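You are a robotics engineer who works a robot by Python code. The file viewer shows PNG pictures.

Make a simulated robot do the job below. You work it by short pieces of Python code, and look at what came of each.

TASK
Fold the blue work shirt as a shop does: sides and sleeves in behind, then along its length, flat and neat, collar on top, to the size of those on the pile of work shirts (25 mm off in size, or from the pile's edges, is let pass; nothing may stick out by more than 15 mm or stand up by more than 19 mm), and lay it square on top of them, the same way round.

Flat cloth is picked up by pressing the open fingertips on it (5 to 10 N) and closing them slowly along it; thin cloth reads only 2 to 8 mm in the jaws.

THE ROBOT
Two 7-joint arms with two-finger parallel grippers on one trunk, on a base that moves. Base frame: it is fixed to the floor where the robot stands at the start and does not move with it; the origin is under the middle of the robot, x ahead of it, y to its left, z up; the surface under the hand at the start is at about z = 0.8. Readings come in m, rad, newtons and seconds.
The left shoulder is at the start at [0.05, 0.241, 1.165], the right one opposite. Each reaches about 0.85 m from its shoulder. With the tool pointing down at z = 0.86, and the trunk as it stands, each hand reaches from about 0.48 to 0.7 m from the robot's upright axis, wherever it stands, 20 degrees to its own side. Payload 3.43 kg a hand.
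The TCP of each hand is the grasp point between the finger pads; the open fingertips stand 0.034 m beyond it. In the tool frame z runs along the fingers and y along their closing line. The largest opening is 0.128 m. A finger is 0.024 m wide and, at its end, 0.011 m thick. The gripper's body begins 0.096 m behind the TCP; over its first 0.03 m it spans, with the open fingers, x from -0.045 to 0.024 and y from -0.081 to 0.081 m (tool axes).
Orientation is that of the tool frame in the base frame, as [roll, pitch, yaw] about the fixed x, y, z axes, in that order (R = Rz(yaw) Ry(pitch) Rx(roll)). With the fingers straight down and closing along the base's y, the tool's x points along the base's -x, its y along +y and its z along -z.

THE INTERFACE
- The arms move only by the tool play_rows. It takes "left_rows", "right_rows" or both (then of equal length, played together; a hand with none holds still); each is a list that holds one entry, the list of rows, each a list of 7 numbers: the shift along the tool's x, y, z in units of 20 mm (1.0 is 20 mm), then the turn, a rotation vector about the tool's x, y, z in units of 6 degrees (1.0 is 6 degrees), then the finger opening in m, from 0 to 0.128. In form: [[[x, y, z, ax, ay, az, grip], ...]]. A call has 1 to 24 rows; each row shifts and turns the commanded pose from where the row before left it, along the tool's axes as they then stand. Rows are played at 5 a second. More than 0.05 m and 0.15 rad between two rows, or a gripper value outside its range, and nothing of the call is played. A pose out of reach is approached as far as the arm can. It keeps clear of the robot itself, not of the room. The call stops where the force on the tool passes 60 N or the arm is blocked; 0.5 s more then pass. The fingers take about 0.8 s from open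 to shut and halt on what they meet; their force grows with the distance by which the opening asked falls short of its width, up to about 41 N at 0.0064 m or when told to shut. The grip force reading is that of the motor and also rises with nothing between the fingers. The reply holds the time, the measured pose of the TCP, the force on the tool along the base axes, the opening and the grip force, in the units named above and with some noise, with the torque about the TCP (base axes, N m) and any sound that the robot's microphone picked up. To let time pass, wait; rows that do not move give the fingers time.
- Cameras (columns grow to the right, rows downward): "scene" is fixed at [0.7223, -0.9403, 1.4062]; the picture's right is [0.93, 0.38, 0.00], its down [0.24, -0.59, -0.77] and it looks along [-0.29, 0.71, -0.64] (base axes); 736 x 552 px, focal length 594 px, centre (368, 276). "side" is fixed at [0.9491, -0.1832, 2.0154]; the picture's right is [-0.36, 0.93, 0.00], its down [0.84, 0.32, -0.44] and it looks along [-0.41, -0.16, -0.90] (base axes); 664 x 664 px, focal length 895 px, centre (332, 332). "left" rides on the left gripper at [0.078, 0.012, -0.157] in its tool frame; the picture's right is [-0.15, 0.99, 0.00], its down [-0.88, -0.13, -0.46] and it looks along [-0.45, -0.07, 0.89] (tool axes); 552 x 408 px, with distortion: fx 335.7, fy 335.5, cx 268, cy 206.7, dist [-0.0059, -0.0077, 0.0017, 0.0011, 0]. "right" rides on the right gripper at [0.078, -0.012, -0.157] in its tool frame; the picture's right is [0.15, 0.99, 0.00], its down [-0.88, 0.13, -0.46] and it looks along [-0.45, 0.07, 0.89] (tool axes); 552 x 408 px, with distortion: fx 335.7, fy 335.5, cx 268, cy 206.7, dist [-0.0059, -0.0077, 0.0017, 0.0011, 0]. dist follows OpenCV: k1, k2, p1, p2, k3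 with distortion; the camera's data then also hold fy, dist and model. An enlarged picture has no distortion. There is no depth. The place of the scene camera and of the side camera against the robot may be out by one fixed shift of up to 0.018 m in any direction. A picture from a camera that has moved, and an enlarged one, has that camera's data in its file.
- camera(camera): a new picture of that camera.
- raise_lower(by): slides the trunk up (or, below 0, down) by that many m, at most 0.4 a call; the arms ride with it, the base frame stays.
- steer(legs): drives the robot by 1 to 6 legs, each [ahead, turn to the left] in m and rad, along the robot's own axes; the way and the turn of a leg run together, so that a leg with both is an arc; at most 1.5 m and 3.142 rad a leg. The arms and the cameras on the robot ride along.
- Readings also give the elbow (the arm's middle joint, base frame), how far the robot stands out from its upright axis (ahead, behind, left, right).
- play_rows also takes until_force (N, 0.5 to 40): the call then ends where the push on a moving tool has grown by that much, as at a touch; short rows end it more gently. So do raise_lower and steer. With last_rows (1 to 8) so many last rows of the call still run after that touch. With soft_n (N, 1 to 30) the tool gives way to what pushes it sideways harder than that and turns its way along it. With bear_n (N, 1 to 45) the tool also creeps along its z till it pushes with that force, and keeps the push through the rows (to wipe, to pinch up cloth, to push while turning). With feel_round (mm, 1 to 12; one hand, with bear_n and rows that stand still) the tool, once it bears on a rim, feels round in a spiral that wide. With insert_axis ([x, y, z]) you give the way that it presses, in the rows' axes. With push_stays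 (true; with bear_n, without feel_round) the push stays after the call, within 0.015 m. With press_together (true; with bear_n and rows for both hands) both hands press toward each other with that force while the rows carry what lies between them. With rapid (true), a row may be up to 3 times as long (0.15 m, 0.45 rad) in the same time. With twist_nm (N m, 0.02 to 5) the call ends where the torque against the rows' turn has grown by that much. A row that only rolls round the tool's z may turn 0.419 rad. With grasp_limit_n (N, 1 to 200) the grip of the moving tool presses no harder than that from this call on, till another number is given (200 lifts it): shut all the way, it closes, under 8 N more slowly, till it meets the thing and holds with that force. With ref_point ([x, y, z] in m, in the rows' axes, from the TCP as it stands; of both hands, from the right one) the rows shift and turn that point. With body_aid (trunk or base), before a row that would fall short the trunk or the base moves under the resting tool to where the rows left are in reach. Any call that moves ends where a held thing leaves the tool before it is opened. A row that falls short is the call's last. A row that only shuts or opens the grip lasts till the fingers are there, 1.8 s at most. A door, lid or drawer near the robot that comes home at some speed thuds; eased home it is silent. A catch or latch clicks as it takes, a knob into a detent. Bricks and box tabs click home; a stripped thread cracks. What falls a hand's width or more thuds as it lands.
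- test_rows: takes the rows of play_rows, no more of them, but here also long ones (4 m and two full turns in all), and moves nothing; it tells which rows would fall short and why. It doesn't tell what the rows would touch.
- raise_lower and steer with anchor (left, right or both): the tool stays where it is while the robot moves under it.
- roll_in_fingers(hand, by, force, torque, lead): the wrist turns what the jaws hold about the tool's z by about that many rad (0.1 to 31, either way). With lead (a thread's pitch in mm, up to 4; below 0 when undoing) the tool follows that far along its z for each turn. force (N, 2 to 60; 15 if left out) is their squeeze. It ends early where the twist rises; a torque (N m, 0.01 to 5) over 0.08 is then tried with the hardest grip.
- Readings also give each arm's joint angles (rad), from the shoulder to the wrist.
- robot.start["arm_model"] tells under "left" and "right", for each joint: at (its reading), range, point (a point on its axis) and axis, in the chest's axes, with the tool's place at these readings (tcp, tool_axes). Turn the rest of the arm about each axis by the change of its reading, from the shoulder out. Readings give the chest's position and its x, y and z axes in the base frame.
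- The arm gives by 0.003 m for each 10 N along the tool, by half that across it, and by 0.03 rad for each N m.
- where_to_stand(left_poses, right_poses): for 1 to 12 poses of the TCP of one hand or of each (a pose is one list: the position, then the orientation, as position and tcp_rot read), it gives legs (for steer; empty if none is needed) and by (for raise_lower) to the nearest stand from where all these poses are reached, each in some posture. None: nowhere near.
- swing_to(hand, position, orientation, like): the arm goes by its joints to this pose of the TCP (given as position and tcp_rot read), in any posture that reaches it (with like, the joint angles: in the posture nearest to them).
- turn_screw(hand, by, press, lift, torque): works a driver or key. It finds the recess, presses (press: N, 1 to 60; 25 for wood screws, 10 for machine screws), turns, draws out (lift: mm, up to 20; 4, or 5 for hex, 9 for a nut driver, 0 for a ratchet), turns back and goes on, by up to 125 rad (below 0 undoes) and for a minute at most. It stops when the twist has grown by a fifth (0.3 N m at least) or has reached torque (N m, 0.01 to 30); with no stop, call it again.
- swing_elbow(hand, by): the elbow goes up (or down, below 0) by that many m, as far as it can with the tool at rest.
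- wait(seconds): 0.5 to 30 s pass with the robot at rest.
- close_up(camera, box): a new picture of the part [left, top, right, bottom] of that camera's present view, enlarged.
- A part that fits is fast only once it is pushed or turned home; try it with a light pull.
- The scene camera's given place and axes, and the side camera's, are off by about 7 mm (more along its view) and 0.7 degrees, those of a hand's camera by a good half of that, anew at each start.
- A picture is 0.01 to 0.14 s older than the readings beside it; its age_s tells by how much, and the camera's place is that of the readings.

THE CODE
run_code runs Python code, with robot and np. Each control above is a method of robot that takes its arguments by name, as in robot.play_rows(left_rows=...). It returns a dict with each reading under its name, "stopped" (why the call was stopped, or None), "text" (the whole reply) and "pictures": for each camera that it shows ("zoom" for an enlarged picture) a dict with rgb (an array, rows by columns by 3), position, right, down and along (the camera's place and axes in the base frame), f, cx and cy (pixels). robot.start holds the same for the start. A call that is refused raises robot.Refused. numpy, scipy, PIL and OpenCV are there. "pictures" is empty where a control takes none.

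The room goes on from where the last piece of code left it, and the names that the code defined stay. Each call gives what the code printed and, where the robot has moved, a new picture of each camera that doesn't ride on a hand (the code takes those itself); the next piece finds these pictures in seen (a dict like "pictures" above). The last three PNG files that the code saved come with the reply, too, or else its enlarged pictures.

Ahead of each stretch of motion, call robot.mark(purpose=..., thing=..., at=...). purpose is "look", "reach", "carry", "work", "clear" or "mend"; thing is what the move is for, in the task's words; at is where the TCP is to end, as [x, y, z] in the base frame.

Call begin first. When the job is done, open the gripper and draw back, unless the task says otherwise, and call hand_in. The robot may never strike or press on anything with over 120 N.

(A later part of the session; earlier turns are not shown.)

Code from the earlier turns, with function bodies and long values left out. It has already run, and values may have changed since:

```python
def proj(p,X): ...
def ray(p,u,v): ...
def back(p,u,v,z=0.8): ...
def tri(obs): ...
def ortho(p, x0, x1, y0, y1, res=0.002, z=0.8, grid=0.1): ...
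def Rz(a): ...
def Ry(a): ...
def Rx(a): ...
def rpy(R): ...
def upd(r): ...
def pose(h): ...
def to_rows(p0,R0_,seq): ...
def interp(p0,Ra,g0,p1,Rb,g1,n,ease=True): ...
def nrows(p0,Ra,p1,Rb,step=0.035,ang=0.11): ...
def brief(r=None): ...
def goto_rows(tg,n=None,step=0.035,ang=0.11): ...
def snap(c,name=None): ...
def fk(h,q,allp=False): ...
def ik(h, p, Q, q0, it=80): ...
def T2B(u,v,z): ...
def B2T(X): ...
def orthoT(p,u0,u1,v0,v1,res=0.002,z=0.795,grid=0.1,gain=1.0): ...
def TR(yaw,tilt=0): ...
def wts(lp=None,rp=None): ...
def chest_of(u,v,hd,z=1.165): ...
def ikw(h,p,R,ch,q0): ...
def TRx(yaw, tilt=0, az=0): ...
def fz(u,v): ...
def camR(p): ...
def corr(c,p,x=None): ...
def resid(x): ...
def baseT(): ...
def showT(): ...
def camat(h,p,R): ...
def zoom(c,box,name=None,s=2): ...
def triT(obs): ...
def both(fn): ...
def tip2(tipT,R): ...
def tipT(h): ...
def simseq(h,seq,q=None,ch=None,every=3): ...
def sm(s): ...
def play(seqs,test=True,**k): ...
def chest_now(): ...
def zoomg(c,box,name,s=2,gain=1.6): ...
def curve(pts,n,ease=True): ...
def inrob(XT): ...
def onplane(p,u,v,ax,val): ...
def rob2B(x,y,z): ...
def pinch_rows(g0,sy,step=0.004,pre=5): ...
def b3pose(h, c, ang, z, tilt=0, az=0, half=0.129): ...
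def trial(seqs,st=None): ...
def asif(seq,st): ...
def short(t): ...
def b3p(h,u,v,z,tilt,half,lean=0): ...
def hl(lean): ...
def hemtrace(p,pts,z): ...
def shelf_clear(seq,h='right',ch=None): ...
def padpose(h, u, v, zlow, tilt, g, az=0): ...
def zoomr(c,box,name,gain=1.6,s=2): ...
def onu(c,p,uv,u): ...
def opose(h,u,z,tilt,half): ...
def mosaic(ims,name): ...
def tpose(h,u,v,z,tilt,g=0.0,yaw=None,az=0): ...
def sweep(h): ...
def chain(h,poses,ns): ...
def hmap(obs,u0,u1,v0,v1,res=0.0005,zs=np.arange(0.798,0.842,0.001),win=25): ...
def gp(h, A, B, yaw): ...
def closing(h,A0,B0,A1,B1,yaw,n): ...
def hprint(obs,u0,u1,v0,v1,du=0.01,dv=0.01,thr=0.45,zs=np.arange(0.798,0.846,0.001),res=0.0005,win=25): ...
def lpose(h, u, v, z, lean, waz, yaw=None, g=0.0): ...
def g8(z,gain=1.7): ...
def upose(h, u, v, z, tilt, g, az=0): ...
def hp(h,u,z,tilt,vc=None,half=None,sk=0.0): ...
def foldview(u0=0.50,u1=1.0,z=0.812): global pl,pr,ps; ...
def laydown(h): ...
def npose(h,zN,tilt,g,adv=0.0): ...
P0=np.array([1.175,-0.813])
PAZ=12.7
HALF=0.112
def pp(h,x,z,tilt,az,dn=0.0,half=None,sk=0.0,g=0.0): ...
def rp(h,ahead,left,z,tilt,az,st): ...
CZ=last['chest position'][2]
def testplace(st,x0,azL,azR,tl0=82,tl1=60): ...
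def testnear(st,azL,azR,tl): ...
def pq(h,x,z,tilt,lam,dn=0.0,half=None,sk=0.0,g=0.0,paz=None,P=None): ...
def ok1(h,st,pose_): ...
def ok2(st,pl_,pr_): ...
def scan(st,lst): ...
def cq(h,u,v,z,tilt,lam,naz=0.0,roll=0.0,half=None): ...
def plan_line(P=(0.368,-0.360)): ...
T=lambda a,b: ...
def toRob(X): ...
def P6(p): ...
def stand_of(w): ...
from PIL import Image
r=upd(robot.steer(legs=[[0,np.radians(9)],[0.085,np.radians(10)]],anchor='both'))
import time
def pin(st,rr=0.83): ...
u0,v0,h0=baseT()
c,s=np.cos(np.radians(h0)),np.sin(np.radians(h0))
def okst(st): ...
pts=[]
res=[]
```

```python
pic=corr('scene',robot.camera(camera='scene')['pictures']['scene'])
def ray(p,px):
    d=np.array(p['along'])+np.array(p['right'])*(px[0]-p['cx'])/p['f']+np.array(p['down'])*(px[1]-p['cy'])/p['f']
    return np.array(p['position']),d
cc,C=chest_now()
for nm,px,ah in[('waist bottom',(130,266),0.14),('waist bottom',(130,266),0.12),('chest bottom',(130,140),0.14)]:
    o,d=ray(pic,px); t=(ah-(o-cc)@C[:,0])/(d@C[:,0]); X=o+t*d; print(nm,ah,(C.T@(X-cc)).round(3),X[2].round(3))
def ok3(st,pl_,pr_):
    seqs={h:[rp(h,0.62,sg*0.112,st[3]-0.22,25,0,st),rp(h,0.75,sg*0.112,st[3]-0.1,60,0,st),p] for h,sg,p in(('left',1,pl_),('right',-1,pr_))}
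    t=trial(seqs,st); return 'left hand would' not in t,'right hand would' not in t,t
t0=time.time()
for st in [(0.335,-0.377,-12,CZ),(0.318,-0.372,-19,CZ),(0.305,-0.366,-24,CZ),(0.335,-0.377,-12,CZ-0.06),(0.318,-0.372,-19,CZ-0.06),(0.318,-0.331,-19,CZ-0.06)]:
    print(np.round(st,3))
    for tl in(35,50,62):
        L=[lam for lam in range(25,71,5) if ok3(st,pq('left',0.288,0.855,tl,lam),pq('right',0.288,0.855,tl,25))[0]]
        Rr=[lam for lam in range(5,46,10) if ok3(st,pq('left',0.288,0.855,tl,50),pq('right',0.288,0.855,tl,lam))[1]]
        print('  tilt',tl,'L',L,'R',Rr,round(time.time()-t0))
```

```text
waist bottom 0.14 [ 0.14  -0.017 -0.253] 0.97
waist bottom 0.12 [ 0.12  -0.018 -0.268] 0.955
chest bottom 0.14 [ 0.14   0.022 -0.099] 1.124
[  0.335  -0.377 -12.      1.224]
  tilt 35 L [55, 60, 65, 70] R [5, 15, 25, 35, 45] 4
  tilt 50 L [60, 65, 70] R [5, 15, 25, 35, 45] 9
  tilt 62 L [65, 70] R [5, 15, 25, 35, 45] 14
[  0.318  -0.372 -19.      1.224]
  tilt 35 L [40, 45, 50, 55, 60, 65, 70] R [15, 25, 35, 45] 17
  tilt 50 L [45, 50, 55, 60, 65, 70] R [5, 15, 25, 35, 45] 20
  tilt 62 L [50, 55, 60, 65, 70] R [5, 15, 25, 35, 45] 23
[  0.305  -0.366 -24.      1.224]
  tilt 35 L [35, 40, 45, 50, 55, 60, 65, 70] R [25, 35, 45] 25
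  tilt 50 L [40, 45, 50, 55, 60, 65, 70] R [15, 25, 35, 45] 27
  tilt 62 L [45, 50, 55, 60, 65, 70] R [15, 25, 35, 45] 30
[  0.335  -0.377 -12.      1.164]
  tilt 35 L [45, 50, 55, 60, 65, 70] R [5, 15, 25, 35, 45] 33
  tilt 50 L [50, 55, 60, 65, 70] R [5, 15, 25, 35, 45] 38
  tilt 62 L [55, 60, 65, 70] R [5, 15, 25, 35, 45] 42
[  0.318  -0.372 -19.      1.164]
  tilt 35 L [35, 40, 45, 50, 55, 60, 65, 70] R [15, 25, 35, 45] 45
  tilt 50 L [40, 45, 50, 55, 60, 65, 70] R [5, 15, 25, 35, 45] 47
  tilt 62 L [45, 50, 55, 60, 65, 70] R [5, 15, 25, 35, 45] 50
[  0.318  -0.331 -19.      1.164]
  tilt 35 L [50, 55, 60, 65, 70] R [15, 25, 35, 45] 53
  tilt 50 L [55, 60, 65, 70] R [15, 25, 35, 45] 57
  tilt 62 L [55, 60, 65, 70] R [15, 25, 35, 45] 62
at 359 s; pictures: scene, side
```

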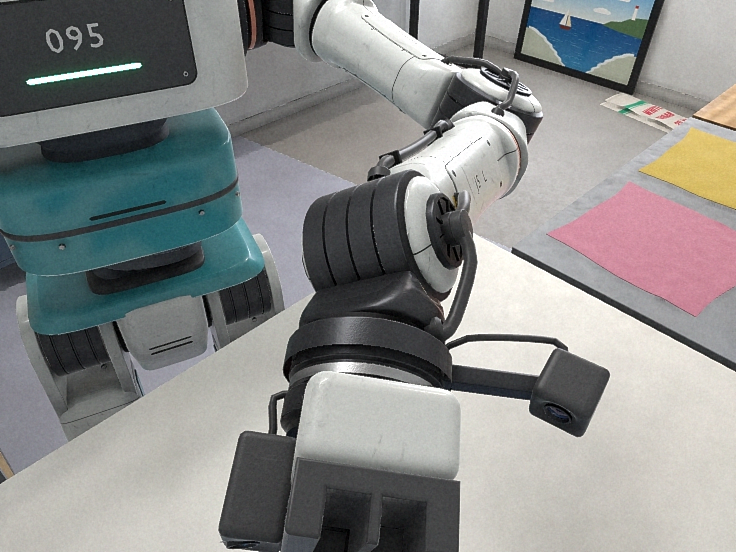

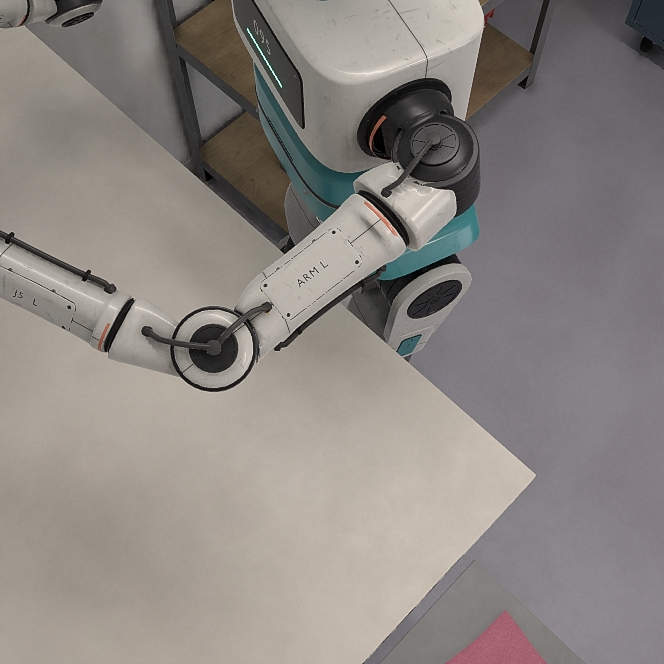

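```python
def ray(p,u,v):
    return np.array(p['along'])+np.array(p['right'])*(u-p['cx'])/p['f']+np.array(p['down'])*(v-p['cy'])/p['f']
t0=time.time()
def xmin(st,h,z,tl,lam,lo=-0.02,hi=0.2):
    def ok(x):
        o=ok3(st,pq('left',x if h=='left' else 0.2,z,tl,lam if h=='left' else 50),pq('right',x if h=='right' else 0.2,z,tl,lam if h=='right' else 25))
        return o[0 if h=='left' else 1]
    if not ok(hi): return None
    for _ in range(6):
        m=(lo+hi)/2
        if ok(m): hi=m
        else: lo=m
    return round(hi,3)
for st in [(0.335,-0.377,-12,1.13),(0.327,-0.375,-15,1.13),(0.327,-0.333,-15,1.13)]:
    print(np.round(st,3))
    print('  far L',[(lam,xmin(st,'left',1.11,85,lam)) for lam in(30,40,50)],'R',[(lam,xmin(st,'right',1.11,85,lam)) for lam in(12,22,32)])
    for tl in(35,55):
        L=[lam for lam in range(25,71,5) if ok3(st,pq('left',0.288,0.855,tl,lam),pq('right',0.288,0.855,tl,25))[0]]
        Rr=[lam for lam in range(5,46,10) if ok3(st,pq('left',0.288,0.855,tl,50),pq('right',0.288,0.855,tl,lam))[1]]
        print('  tilt',tl,'L',L,'R',Rr,round(time.time()-t0))
```

```text
[  0.335  -0.377 -12.      1.13 ]
  far L [(30, None), (40, None), (50, 0.049)] R [(12, 0.073), (22, 0.049), (32, 0.038)]
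  tilt 35 L [45, 50, 55, 60, 65, 70] R [5, 15, 25, 35, 45] 10
  tilt 55 L [50, 55, 60, 65, 70] R [5, 15, 25, 35, 45] 14
[  0.327  -0.375 -15.      1.13 ]
  far L [(30, None), (40, 0.062), (50, 0.032)] R [(12, 0.1), (22, 0.073), (32, 0.062)]
  tilt 35 L [40, 45, 50, 55, 60, 65, 70] R [5, 15, 25, 35, 45] 24
  tilt 55 L [45, 50, 55, 60, 65, 70] R [5, 15, 25, 35, 45] 27
[  0.327  -0.333 -15.      1.13 ]
  far L [(30, None), (40, None), (50, 0.114)] R [(12, 0.135), (22, 0.104), (32, 0.087)]
  tilt 35 L [55, 60, 65, 70] R [15, 25, 35, 45] 39
  tilt 55 L [60, 65, 70] R [5, 15, 25, 35, 45] 43
at 359 s; pictures: scene, side
```

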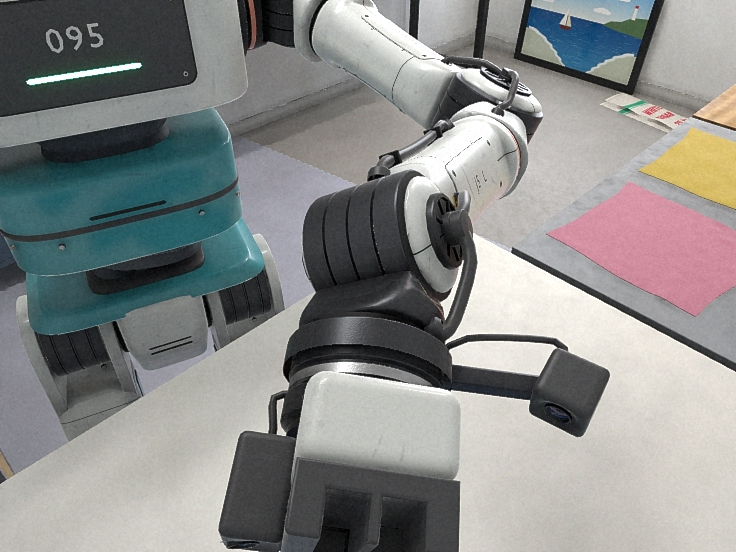

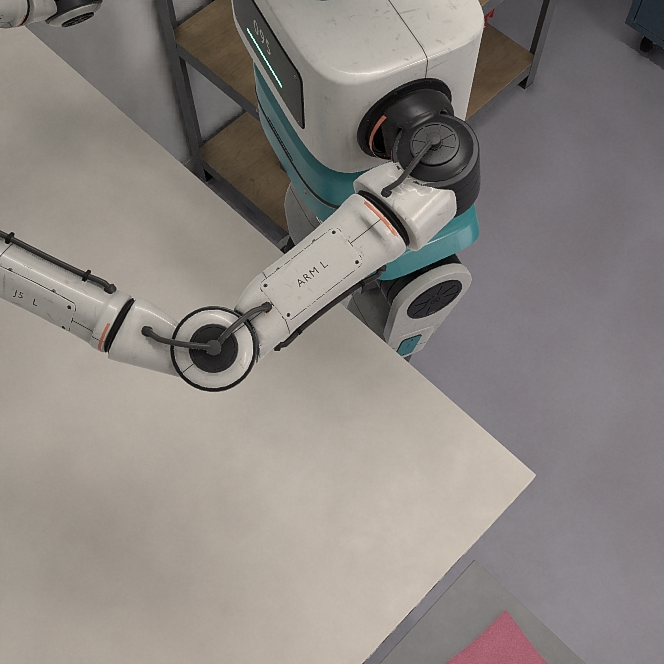

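```python
def simlegs(legs,st=None):
    u,v,hd=st or baseT(); hd=np.radians(hd); out=[]
    for a,t in legs:
        m=[9,9,9]
        for i in range(40):
            hd+=t/80; u+=a/40*np.cos(hd); v+=a/40*np.sin(hd); hd+=t/80
            c1=0.4244-u-0.055*np.cos(hd)-0.168*abs(np.sin(hd)); c2=np.hypot(u-0.165,v+0.638)
            sh=np.array([u+0.05*np.cos(hd)+0.241*np.sin(hd),v+0.05*np.sin(hd)-0.241*np.cos(hd)]); c3=np.hypot(*(sh-[0.165,-0.638]))
            m=np.minimum(m,[c1,c2,c3])
        print(np.round([u,v,np.degrees(hd)],3),'table %.3f post %.3f shoulder %.3f'%tuple(m))
    return u,v,np.degrees(hd)
rad=np.radians
legs=[[0,rad(4)],[0.043,rad(15)],[-0.088,rad(31)]]
e=simlegs(legs)
simlegs([[0,rad(-17-e[2])],[0.042,0],[0.013,rad(4.5)]],e)
robot.mark(purpose='carry',thing='blue work shirt',at=[float(x) for x in pq('right',0.15,1.15,80,25)[0]])
r=upd(robot.steer(legs=legs)); showT()
```

```text
[  0.318  -0.331 -14.9  ] table 0.000 post 0.343 shoulder 0.138
[ 0.361 -0.337  0.1  ] table 0.009 post 0.343 shoulder 0.155
[ 0.277 -0.36  31.1  ] table 0.008 post 0.300 shoulder 0.254
[  0.277  -0.36  -17.   ] table 0.016 post 0.300 shoulder 0.095
[  0.317  -0.372 -17.   ] table 0.006 post 0.300 shoulder 0.096
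[  0.33   -0.375 -12.5  ] table 0.005 post 0.306 shoulder 0.132
t 362.3 stopped None base (np.float64(0.279), np.float64(-0.358), np.float64(31.2)) chest z 1.2232 out [0.78, 0.28, 0.39, 0.41]
  left [0.9241 0.0162 1.1794] z [ 0.96 -0.01 -0.29] y [0.29 0.18 0.94] F [-2.6 -0.8  0.3] w 0.0056 gf 41.0 el [0.42 0.09 1.18] q [ 1.39  0.29 -1.16  1.22  0.78 -0.64 -0.89]
  right [ 1.0403 -0.1867  1.1791] z [ 0.9   0.29 -0.33] y [-0.29 -0.17 -0.94] F [ 0.8 -0.3  1.3] w 0.0063 gf 41.0 el [ 0.72 -0.48  1.09] q [ 1.06  0.35 -0.6   1.48  0.02 -1.27 -0.92]
at 362 s; pictures: scene, side
```

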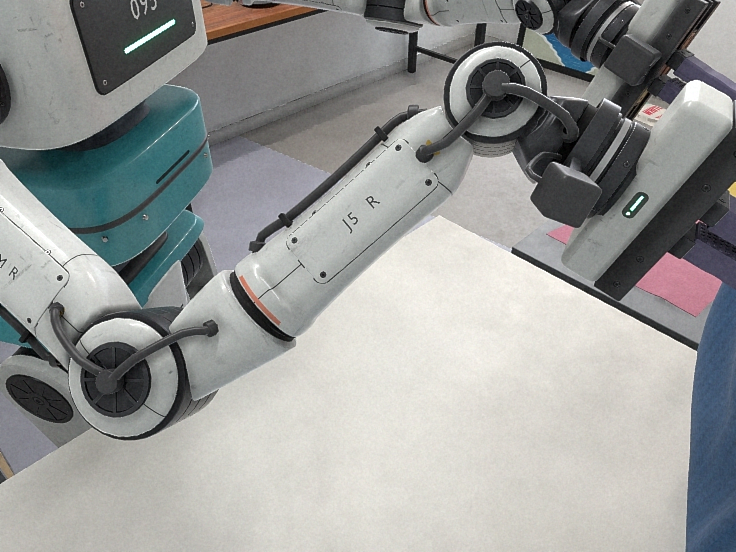

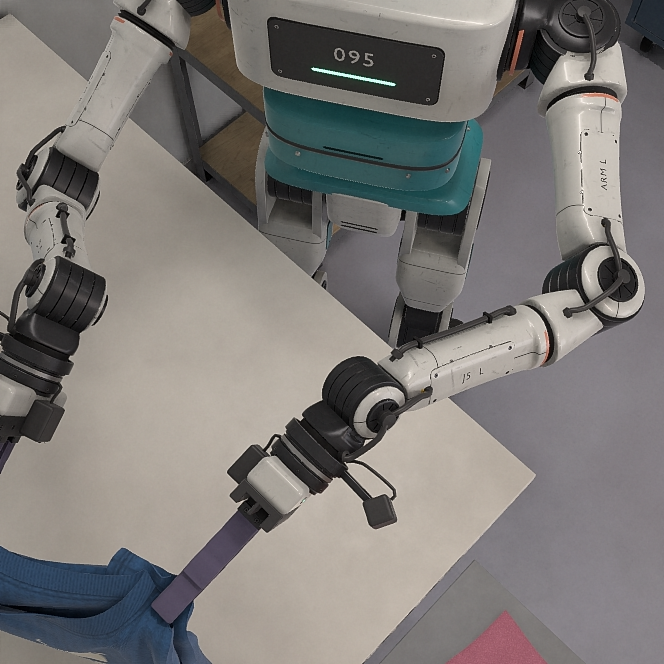

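```python
z1=zoomg('side',[0,460,240,664],'a.png',s=1.4,gain=1.8)
pics={c:snap(c) for c in ['left','right']}
mosaic([np.clip(pics[c]['rgb']*1.5,0,255).astype(np.uint8) for c in pics],'b.png')
```

```text
at 364 s; pictures: a.png, b.png
```

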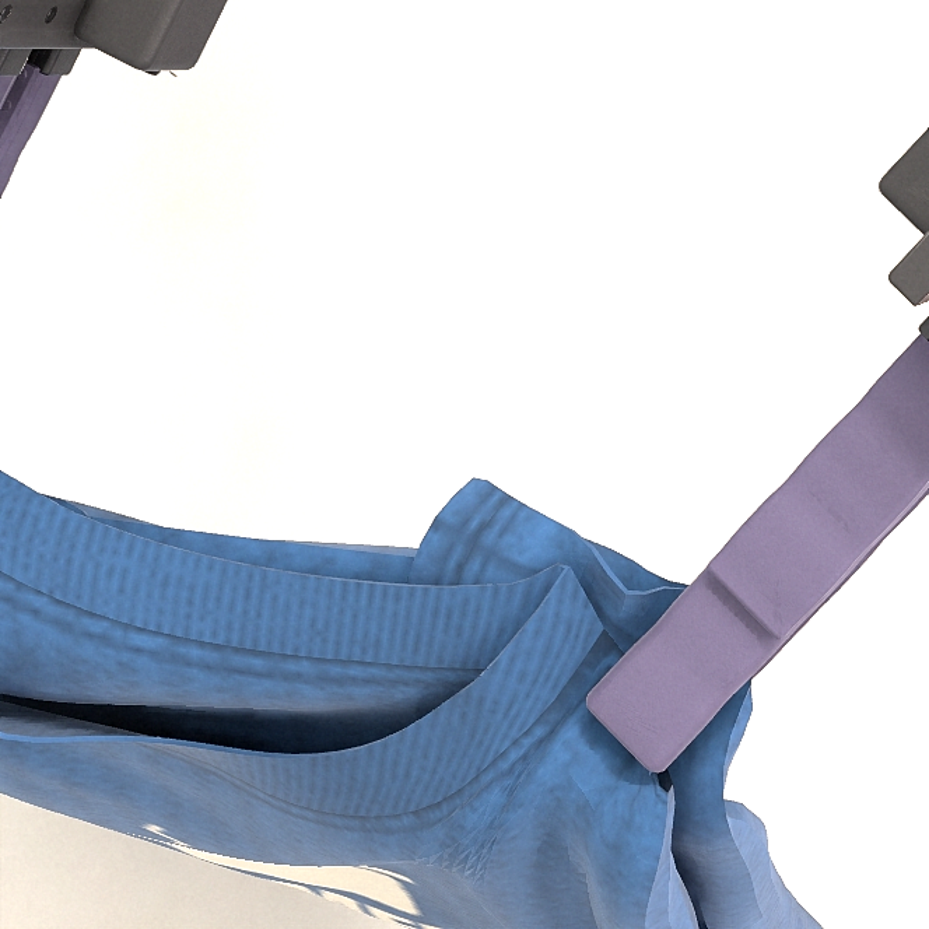

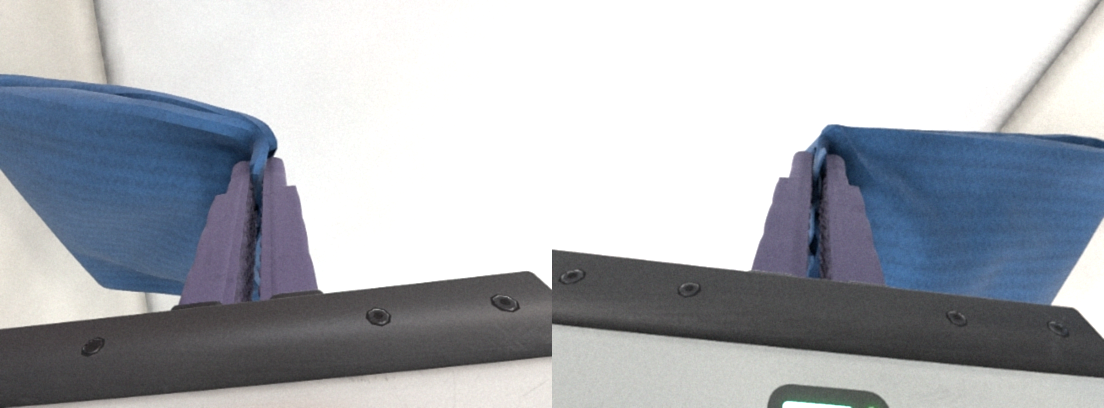

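```python
legs=[[-0.011,0],[0,rad(-16.5-baseT()[2])],[0.052,0],[0.012,rad(4)]]
e=simlegs(legs)
r=upd(robot.steer(legs=legs)); showT()
```

```text
[ 0.27  -0.364 31.2  ] table 0.012 post 0.294 shoulder 0.288
[  0.27   -0.364 -16.5  ] table 0.023 post 0.294 shoulder 0.089
[  0.319  -0.378 -16.5  ] table 0.005 post 0.294 shoulder 0.090
[  0.331  -0.381 -12.5  ] table 0.003 post 0.302 shoulder 0.135
t 368.0 stopped None base (np.float64(0.333), np.float64(-0.382), np.float64(-11.6)) chest z 1.2232 out [0.78, 0.28, 0.39, 0.41]
  left [ 1.0608 -0.5433  1.1788] z [ 0.7  -0.65 -0.29] y [ 0.33 -0.07  0.94] F [-3.   1.  -0.5] w 0.0056 gf 40.4 el [ 0.73 -0.15  1.18] q [ 1.38  0.29 -1.16  1.22  0.78 -0.64 -0.89]
  right [ 1.0092 -0.7713  1.1786] z [ 0.86 -0.39 -0.33] y [-0.33  0.07 -0.94] F [ 0.3 -1.2  1.1] w 0.0063 gf 40.9 el [ 0.57 -0.77  1.09] q [ 1.06  0.35 -0.6   1.48  0.01 -1.27 -0.92]
at 368 s; pictures: scene, side
```

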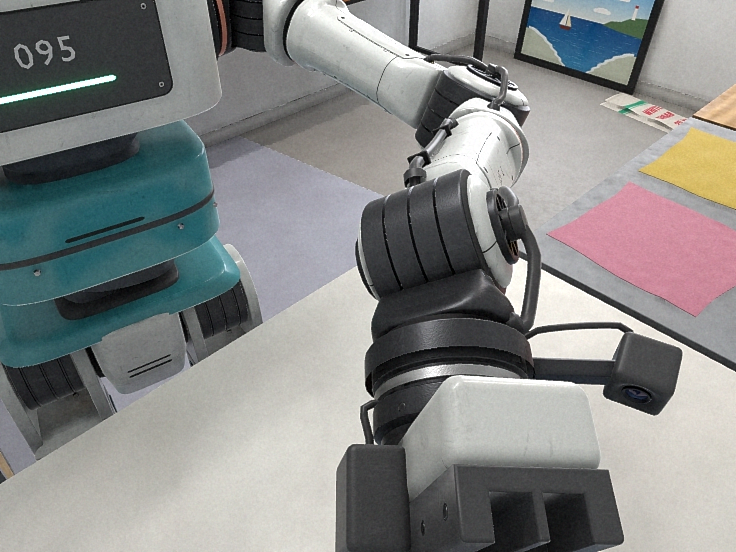

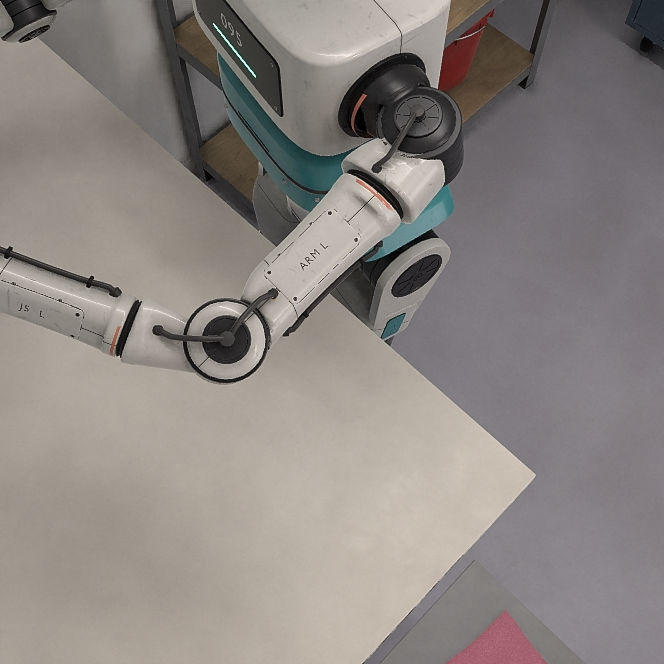

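```python
ST=(*baseT(),CZ-0.085)
SKD=0.0055
def lq(h,x,z,tilt,lam,phi,dn=0.0,g=0.0):
    # phi: 0 while the packet hangs, 90 when it lies; the right grip sits 11 mm further along the cloth
    sg=1 if h=='left' else -1
    return pq(h,x+sg*SKD*np.sin(rad(phi)),z+sg*SKD*np.cos(rad(phi)),tilt,lam,dn=dn,g=g)
print(short(trial({h:[(*pose(h),0.0)] for h in('left','right')},ST)))
for z in(1.135,1.10):
  print(z,'far L',[(lam,xmin(ST,'left',z,85,lam)) for lam in(45,50,55)],'R',[(lam,xmin(ST,'right',z,85,lam)) for lam in(22,27,32)])
for x,z,tl in[(0.13,1.135,85),(0.13,1.02,75),(0.21,0.94,60),(0.25,0.90,50),(0.295,0.853,45),(0.295,0.853,35)]:
    L=[lam for lam in np.arange(35,66,2.5) if ok3(ST,pq('left',x,z,tl,lam),pq('right',x,z,tl,25))[0]]
    Rr=[lam for lam in range(10,36,5) if ok3(ST,pq('left',x,z,tl,55),pq('right',x,z,tl,lam))[1]]
    print(x,z,tl,L[:1],Rr[:1])
```

```text
every row is in reach
1.135 far L [(45, 0.062), (50, 0.049), (55, 0.042)] R [(22, 0.052), (27, 0.042), (32, 0.042)]
1.1 far L [(45, 0.066), (50, 0.049), (55, 0.045)] R [(22, 0.049), (27, 0.042), (32, 0.042)]
0.13 1.135 85 [np.float64(40.0)] [10]
0.13 1.02 75 [np.float64(42.5)] [10]
0.21 0.94 60 [np.float64(42.5)] [10]
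0.25 0.9 50 [np.float64(42.5)] [10]
0.295 0.853 45 [np.float64(45.0)] [10]
0.295 0.853 35 [np.float64(42.5)] [10]
at 369 s; pictures: scene, side
```

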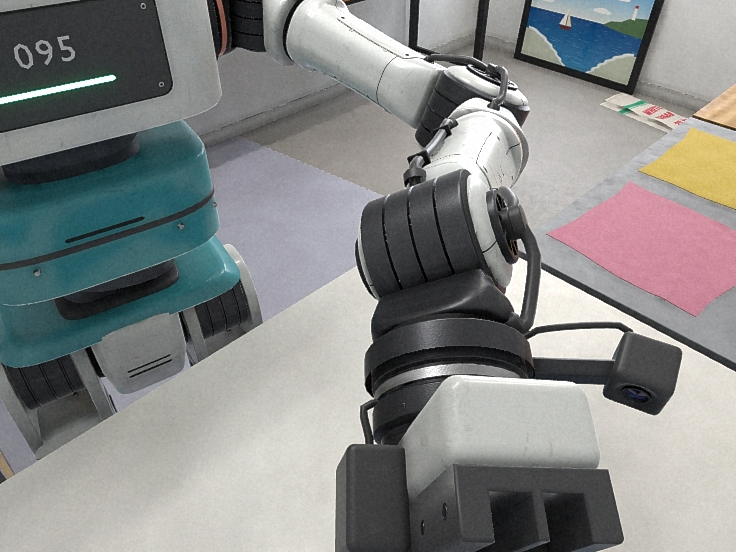

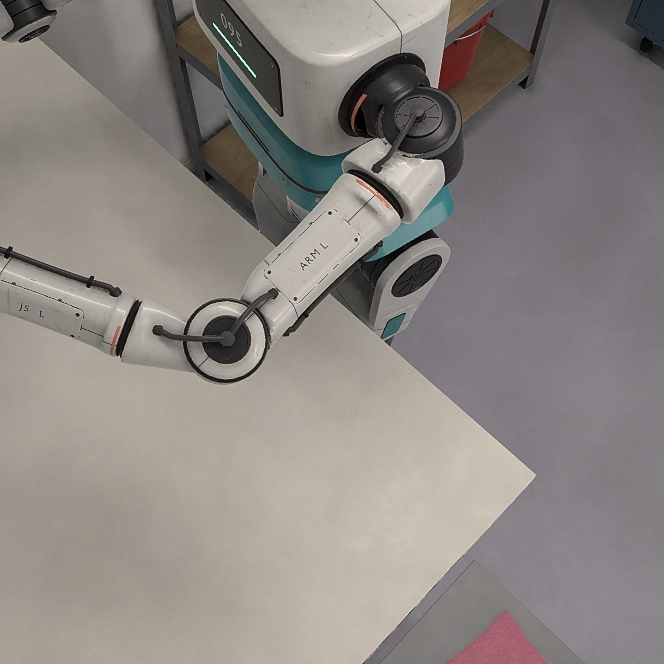

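```python
tg={'left':lq('left',0.14,1.14,85,50,0),'right':lq('right',0.14,1.14,85,25,0)}
robot.mark(purpose='carry',thing='blue work shirt',at=[float(x) for x in tg['right'][0]])
r=upd(robot.raise_lower(by=-0.085,anchor='both')); showT()
seqs={h:chain(h,[tg[h]],[14]) for h in tg}
print([round(float(np.linalg.norm(a[0]+0.034*a[1][:,2]-b[0]-0.034*b[1][:,2])),3) for a,b in zip(seqs['left'],seqs['right'])])
print(short(trial(seqs)))
if r['stopped'] is None:
    r=play(seqs); showT()
    r=upd(robot.wait(seconds=1.5))
    pA={c:snap(c) for c in ['left','right']}
    mosaic([np.clip(pA[c]['rgb']*1.5,0,255).astype(np.uint8) for c in pA],'a.png')
```

```text
t 370.9 stopped None base (np.float64(0.333), np.float64(-0.382), np.float64(-11.6)) chest z 1.1401 out [0.79, 0.28, 0.38, 0.39]
  left [ 1.0612 -0.5433  1.1794] z [ 0.7  -0.65 -0.29] y [ 0.33 -0.07  0.94] F [-3.1  1.5 -0.5] w 0.0056 gf 41.5 el [ 0.74 -0.16  1.14] q [ 1.54  0.26 -1.12  1.15  0.93 -0.74 -0.99]
  right [ 1.0091 -0.7705  1.179 ] z [ 0.86 -0.39 -0.33] y [-0.33  0.07 -0.94] F [1.4 0.4 1.4] w 0.0063 gf 41.1 el [ 0.6  -0.77  1.06] q [ 1.24  0.3  -0.57  1.41  0.09 -1.37 -1.01]
[0.222, 0.221, 0.221, 0.22, 0.219, 0.219, 0.219, 0.219, 0.219, 0.22, 0.221, 0.222, 0.223, 0.224]
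every row is in reach
t 374.4 stopped None base (np.float64(0.333), np.float64(-0.382), np.float64(-11.6)) chest z 1.1402 out [0.83, 0.28, 0.3, 0.51]
  left [ 0.9864 -0.7139  1.146 ] z [ 0.79 -0.61 -0.05] y [0.09 0.02 1.  ] F [-0.5 -0.2 -1.3] w 0.0056 gf 41.1 el [ 0.7  -0.29  1.09] q [ 1.38 -0.2  -1.15  0.98 -0.02 -0.7  -0.41]
  right [ 1.0298 -0.9465  1.1372] z [ 0.97 -0.21 -0.08] y [-0.08 -0.02 -1.  ] F [-0.9  1.2  1.7] w 0.0063 gf 41.0 el [ 0.53 -0.85  1.04] q [ 1.1   0.64 -0.49  1.11  0.62 -0.53 -1.43]
at 376 s; pictures: scene, side, a.png
```

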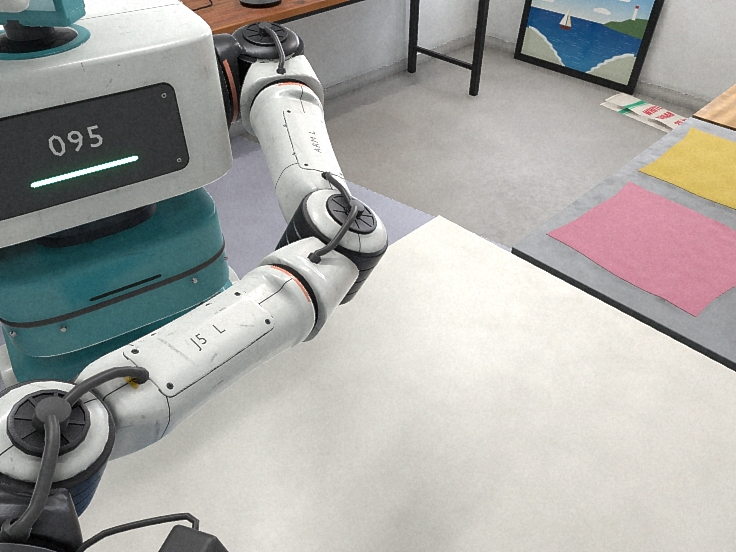

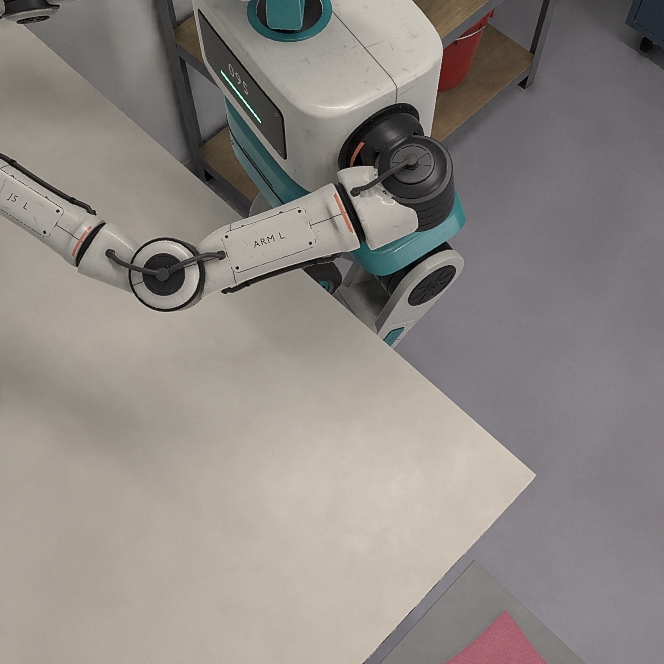

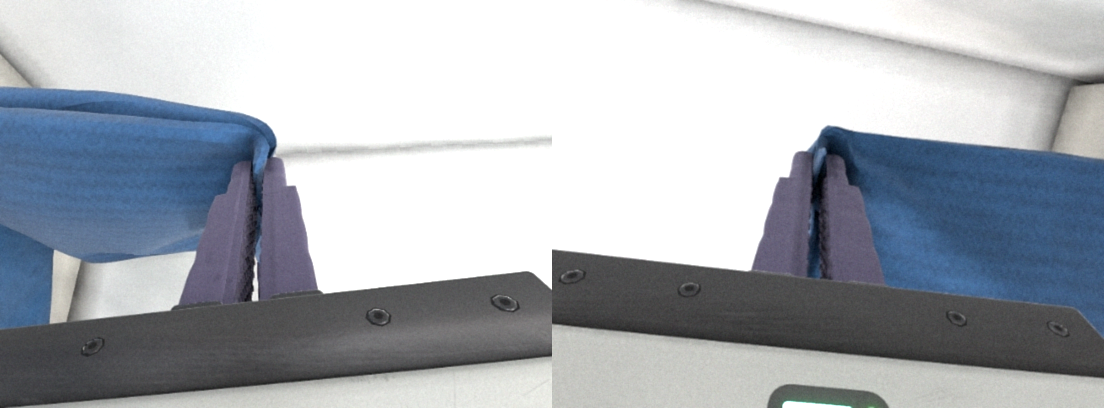

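```python
import cv2
aP=np.array([np.cos(rad(PAZ)),np.sin(rad(PAZ))]); nP=np.array([-aP[1],aP[0]])
def PB(x,n,z):
    q=P0-x*aP+n*nP; return T2B(q[0],q[1],z)
def toP(X):
    t=B2T(X); d=t[:2]-P0; return np.array([-(d@aP),d@nP,t[2]])
def over(c,p,lines,s=2,gain=1.6):
    pc=corr(c,p); im=np.clip(p['rgb']*gain,0,255).astype(np.uint8); im=cv2.resize(im,None,fx=s,fy=s,interpolation=cv2.INTER_CUBIC)
    for pts,col in lines:
        for a,b in zip(pts[:-1],pts[1:]):
            X=np.array([PB(*(np.array(a)+(np.array(b)-a)*t)) for t in np.linspace(0,1,25)])
            for u,v in proj(pc,X):
                if abs(u)<3000 and abs(v)<3000: cv2.circle(im,(int((u+.5)*s),int((v+.5)*s)),1,col,-1)
    return im
PILE=([(0,0.139,0.826),(0,-0.139,0.826),(0.32,-0.139,0.826),(0.36,-0.078,0.826),(0.36,0.078,0.826),(0.32,0.139,0.826),(0,0.139,0.826)],(255,0,0))
HANG=([(0.13,0.14,1.13),(0.13,0.14,0.86),(0.13,-0.14,0.86),(0.13,-0.14,1.13)],(0,255,0))
Image.fromarray(over('left',pA['left'],[PILE,HANG])).save('a.png'); Image.fromarray(over('right',pA['right'],[PILE,HANG])).save('b.png')
for c in pA: print(c,toP(pA[c]['position']).round(3), toP(pose(c)[0]+0.034*pose(c)[1][:,2]).round(3))
```

```text
left [0.202 0.308 1.161] [0.14  0.112 1.145]
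right [ 0.345 -0.104  1.163] [ 0.14  -0.112  1.134]
at 376 s; pictures: a.png, b.png
```

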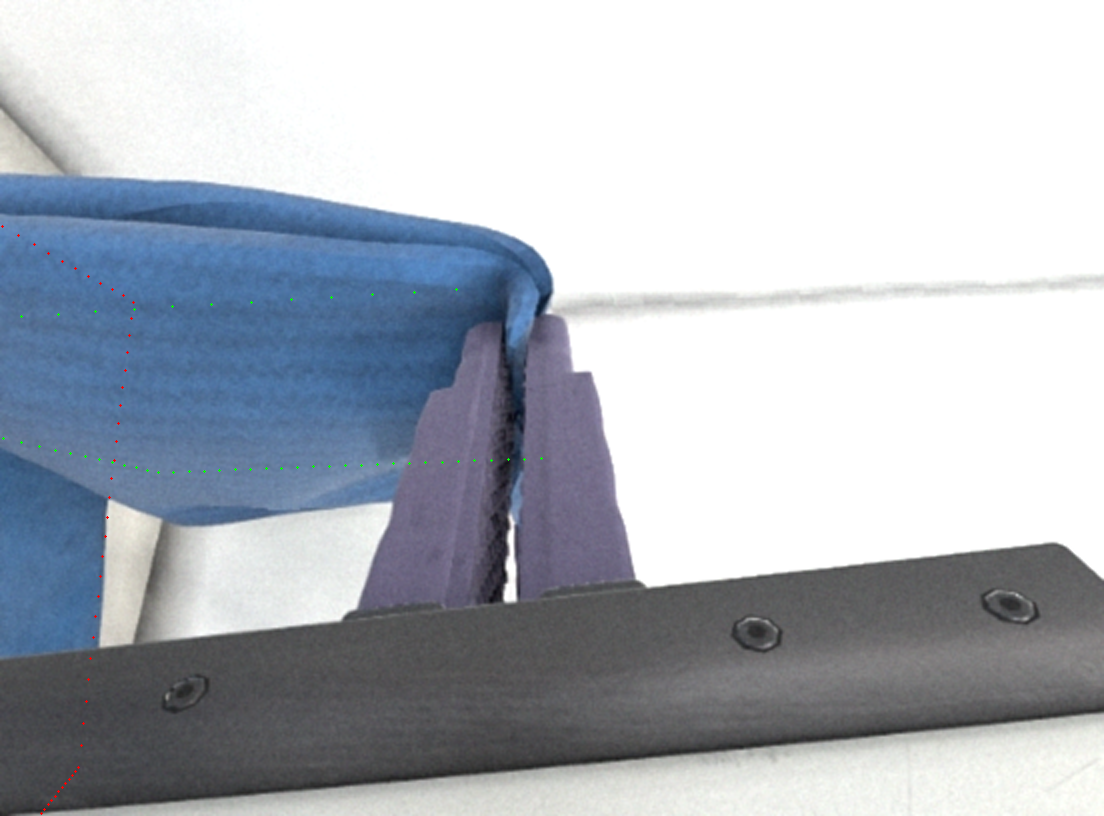

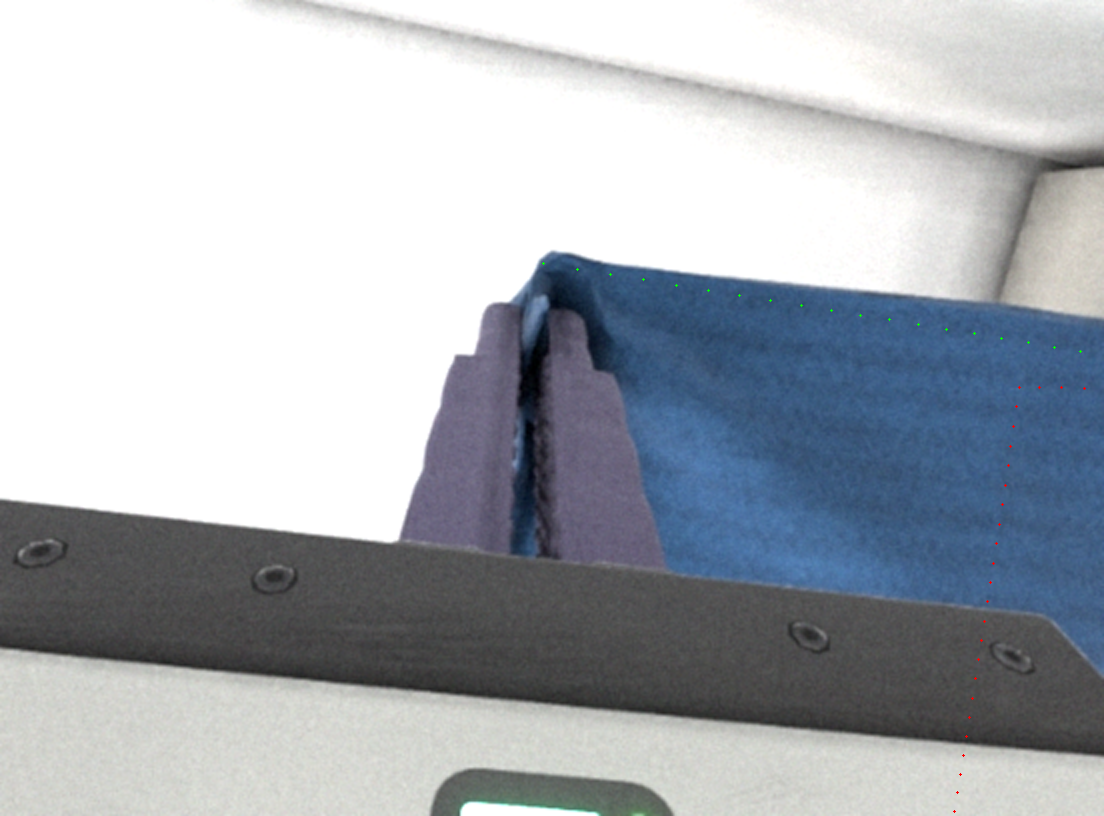

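```python
def hit(c,p,u,v,axis,val):
    pc=corr(c,p); o=toP(pc['position']); d=toP(pc['position']+ray(pc,u,v))-o
    return (o+d*(val-o[axis])/d[axis]).round(3)
pl=pA['left']; pr=pA['right']
for n in(-0.14,-0.155): print('BR corner',hit('left',pl,97,262,1,n),'upper right edge',hit('left',pl,195,251,1,n))
for n in(0.13,0.145): print('left edge',hit('left',pl,0,88,1,n),hit('left',pl,0,107,1,n),hit('left',pl,150,100,1,n),hit('left',pl,150,117,1,n))
for z in(0.85,0.86,0.87): print('bottom edge',hit('left',pl,0,223,2,z),hit('left',pl,54,249,2,z),hit('left',pl,85,260,2,z))
for x in(0.12,0.14,0.16): print('right edge',hit('right',pr,551,158,0,x),hit('right',pr,400,143,0,x),hit('right',pr,280,127,0,x))
z1=zoomg('left',[0,170,160,290],'a.png',s=1.8,gain=1.8)
```

```text
BR corner [ 0.167 -0.14   0.891] upper right edge [ 0.156 -0.14   1.028]
BR corner [ 0.166 -0.155  0.882] upper right edge [ 0.155 -0.155  1.023]
left edge [0.079 0.13  0.984] [0.092 0.13  0.986] [0.095 0.13  1.081] [0.106 0.13  1.082]
left edge [0.09  0.145 1.   ] [0.102 0.145 1.002] [0.104 0.145 1.089] [0.114 0.145 1.089]
bottom edge [ 0.132 -0.024  0.85 ] [ 0.151 -0.109  0.85 ] [ 0.161 -0.176  0.85 ]
bottom edge [ 0.134 -0.014  0.86 ] [ 0.153 -0.096  0.86 ] [ 0.162 -0.161  0.86 ]
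bottom edge [ 0.136 -0.004  0.87 ] [ 0.154 -0.083  0.87 ] [ 0.163 -0.146  0.87 ]
right edge [ 0.12  -0.156  0.911] [ 0.12  -0.148  1.036] [ 0.12  -0.146  1.123]
right edge [ 0.14  -0.151  0.933] [ 0.14  -0.144  1.046] [ 0.14  -0.141  1.126]
right edge [ 0.16  -0.146  0.955] [ 0.16  -0.139  1.057] [ 0.16  -0.137  1.129]
at 376 s; pictures: a.png
```

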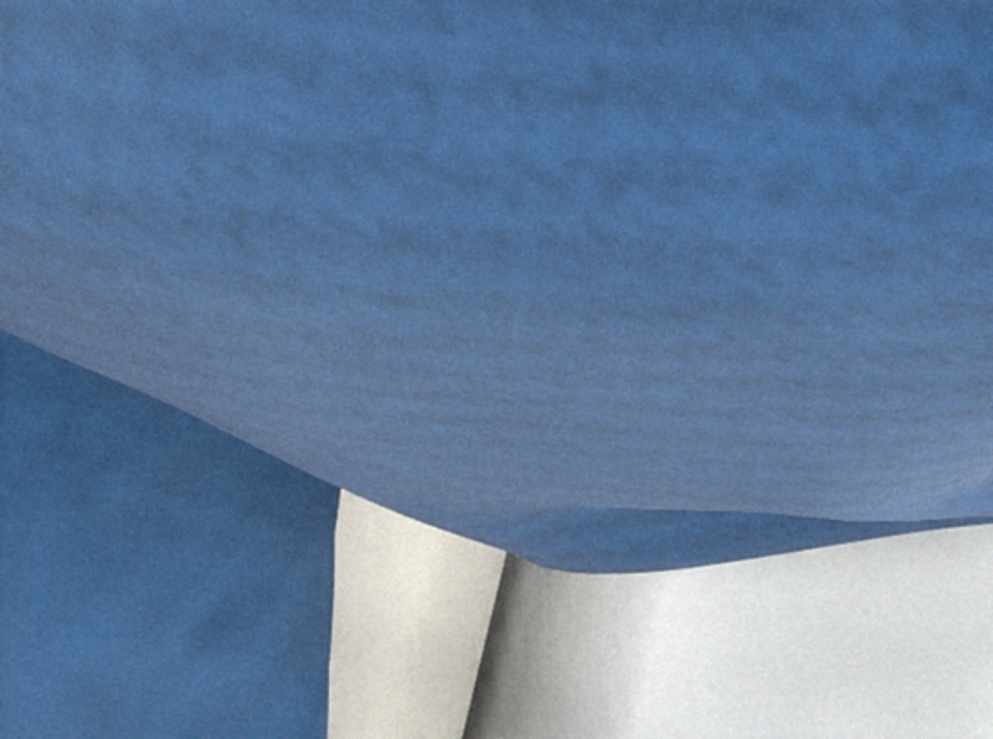

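```python
def lq2(h,xl,xr,z,tilt,lam,phi,dn=0.0,g=0.0):
    sg=1 if h=='left' else -1
    x={'left':xl+SKD*np.sin(rad(phi)),'right':xr-SKD*np.sin(rad(phi))}; dz=2*SKD*np.cos(rad(phi))
    half=0.5*np.sqrt((2*HALF)**2-(x['left']-x['right'])**2-dz**2)
    return pq(h,x[h],z+sg*dz/2,tilt,lam,dn=dn,half=half,g=g)
def two(xl,xr,z,tilt,ll,lr,phi=0,dn=0.0,g=0.0):
    return {'left':lq2('left',xl,xr,z,tilt,ll,phi,dn,g),'right':lq2('right',xl,xr,z,tilt,lr,phi,dn,g)}
def seqs_of(lst): return {h:[d[h] for d in lst] for h in('left','right')}
for ll in(42,44,46):
  for lr in(22,25):
    S0=two(0.192,0.154,1.125,83,ll,lr,dn=0.003)
    sw=[two(0.144,0.106,1.125,83,ll,lr,dn=0.003),two(0.096,0.058,1.125,83,ll,lr,dn=0.003),two(0.096,0.060,1.085,83,ll,lr,dn=0.003)]
    s={h:chain(h,[S0[h]],[6])+seqs_of(sw)[h] for h in S0}
    print(ll,lr,short(trial(s))[:250])
```

```text
42 22 every row is in reach
42 25 every row is in reach
44 22 every row is in reach
44 25 every row is in reach
46 22 every row is in reach
46 25 every row is in reach
at 376 s; pictures: scene, side
```

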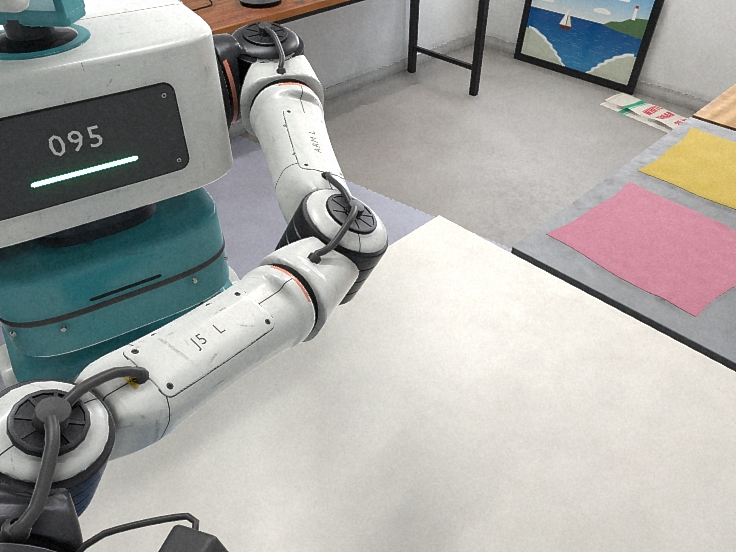

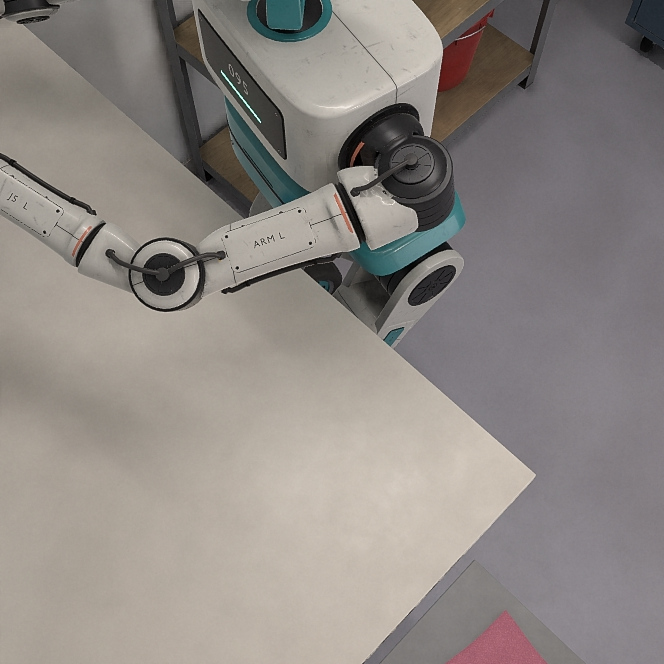

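```python
LL,LR=43,23
S0=two(0.192,0.154,1.125,83,LL,LR,dn=0.003)
r=play({h:chain(h,[S0[h]],[6]) for h in S0}); showT()
r=upd(robot.wait(seconds=1.0))
pB={c:snap(c) for c in ['left','right']}
HANG=([(0.165,0.14,1.11),(0.165,0.14,0.86),(0.165,-0.14,0.86),(0.165,-0.14,1.11)],(0,255,0))
Image.fromarray(over('left',pB['left'],[PILE,HANG])).save('a.png'); Image.fromarray(over('right',pB['right'],[PILE,HANG])).save('b.png')
sw=[two(0.144,0.106,1.125,83,LL,LR,dn=0.003),two(0.096,0.058,1.125,83,LL,LR,dn=0.003),two(0.096,0.060,1.085,83,LL,LR,dn=0.003)]
for h in S0: simseq(h,seqs_of(sw)[h],every=1)
```

```text
t 377.6 stopped None base (np.float64(0.333), np.float64(-0.382), np.float64(-11.6)) chest z 1.1377 out [0.82, 0.28, 0.3, 0.52]
  left [ 0.9333 -0.7277  1.1337] z [ 0.86 -0.5  -0.09] y [0.12 0.02 0.99] F [-2.1  2.   0. ] w 0.0056 gf 40.9 el [ 0.69 -0.32  1.08] q [ 1.35 -0.3  -1.19  1.08 -0.12 -1.01 -0.31]
  right [ 1.015  -0.9449  1.1231] z [ 0.98 -0.18 -0.11] y [-0.12 -0.02 -0.99] F [-1.1  1.   1.8] w 0.0063 gf 41.5 el [ 0.51 -0.86  1.03] q [ 1.06  0.7  -0.5   1.18  0.71 -0.55 -1.46]
left 0 [ 0.98  -0.717  1.134] [ 1.38 -0.29 -1.17  0.93 -0.08 -0.86 -0.32] 0.0001 el [ 0.69 -0.32  1.09]
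left 1 [ 1.027 -0.706  1.134] [ 1.43 -0.31 -1.15  0.71 -0.05 -0.68 -0.34] 0.0003 el [ 0.69 -0.32  1.11]
left 2 [ 1.027 -0.706  1.094] [ 1.36 -0.31 -1.18  0.71 -0.15 -0.65 -0.26] 0.0001 el [ 0.69 -0.32  1.08]
right 0 [ 1.062 -0.935  1.123] [ 1.2   0.56 -0.57  0.92  0.74 -0.48 -1.57] 0.0 el [ 0.55 -0.83  1.06]
right 1 [ 1.109 -0.924  1.123] [ 1.39  0.38 -0.64  0.49  0.98 -0.33 -1.89] 0.0003 el [ 0.6  -0.79  1.1 ]
right 2 [ 1.107 -0.925  1.083] [ 1.32  0.39 -0.63  0.5   1.03 -0.27 -1.94] 0.0002 el [ 0.59 -0.79  1.08]
at 379 s; pictures: scene, side, a.png, b.png
```

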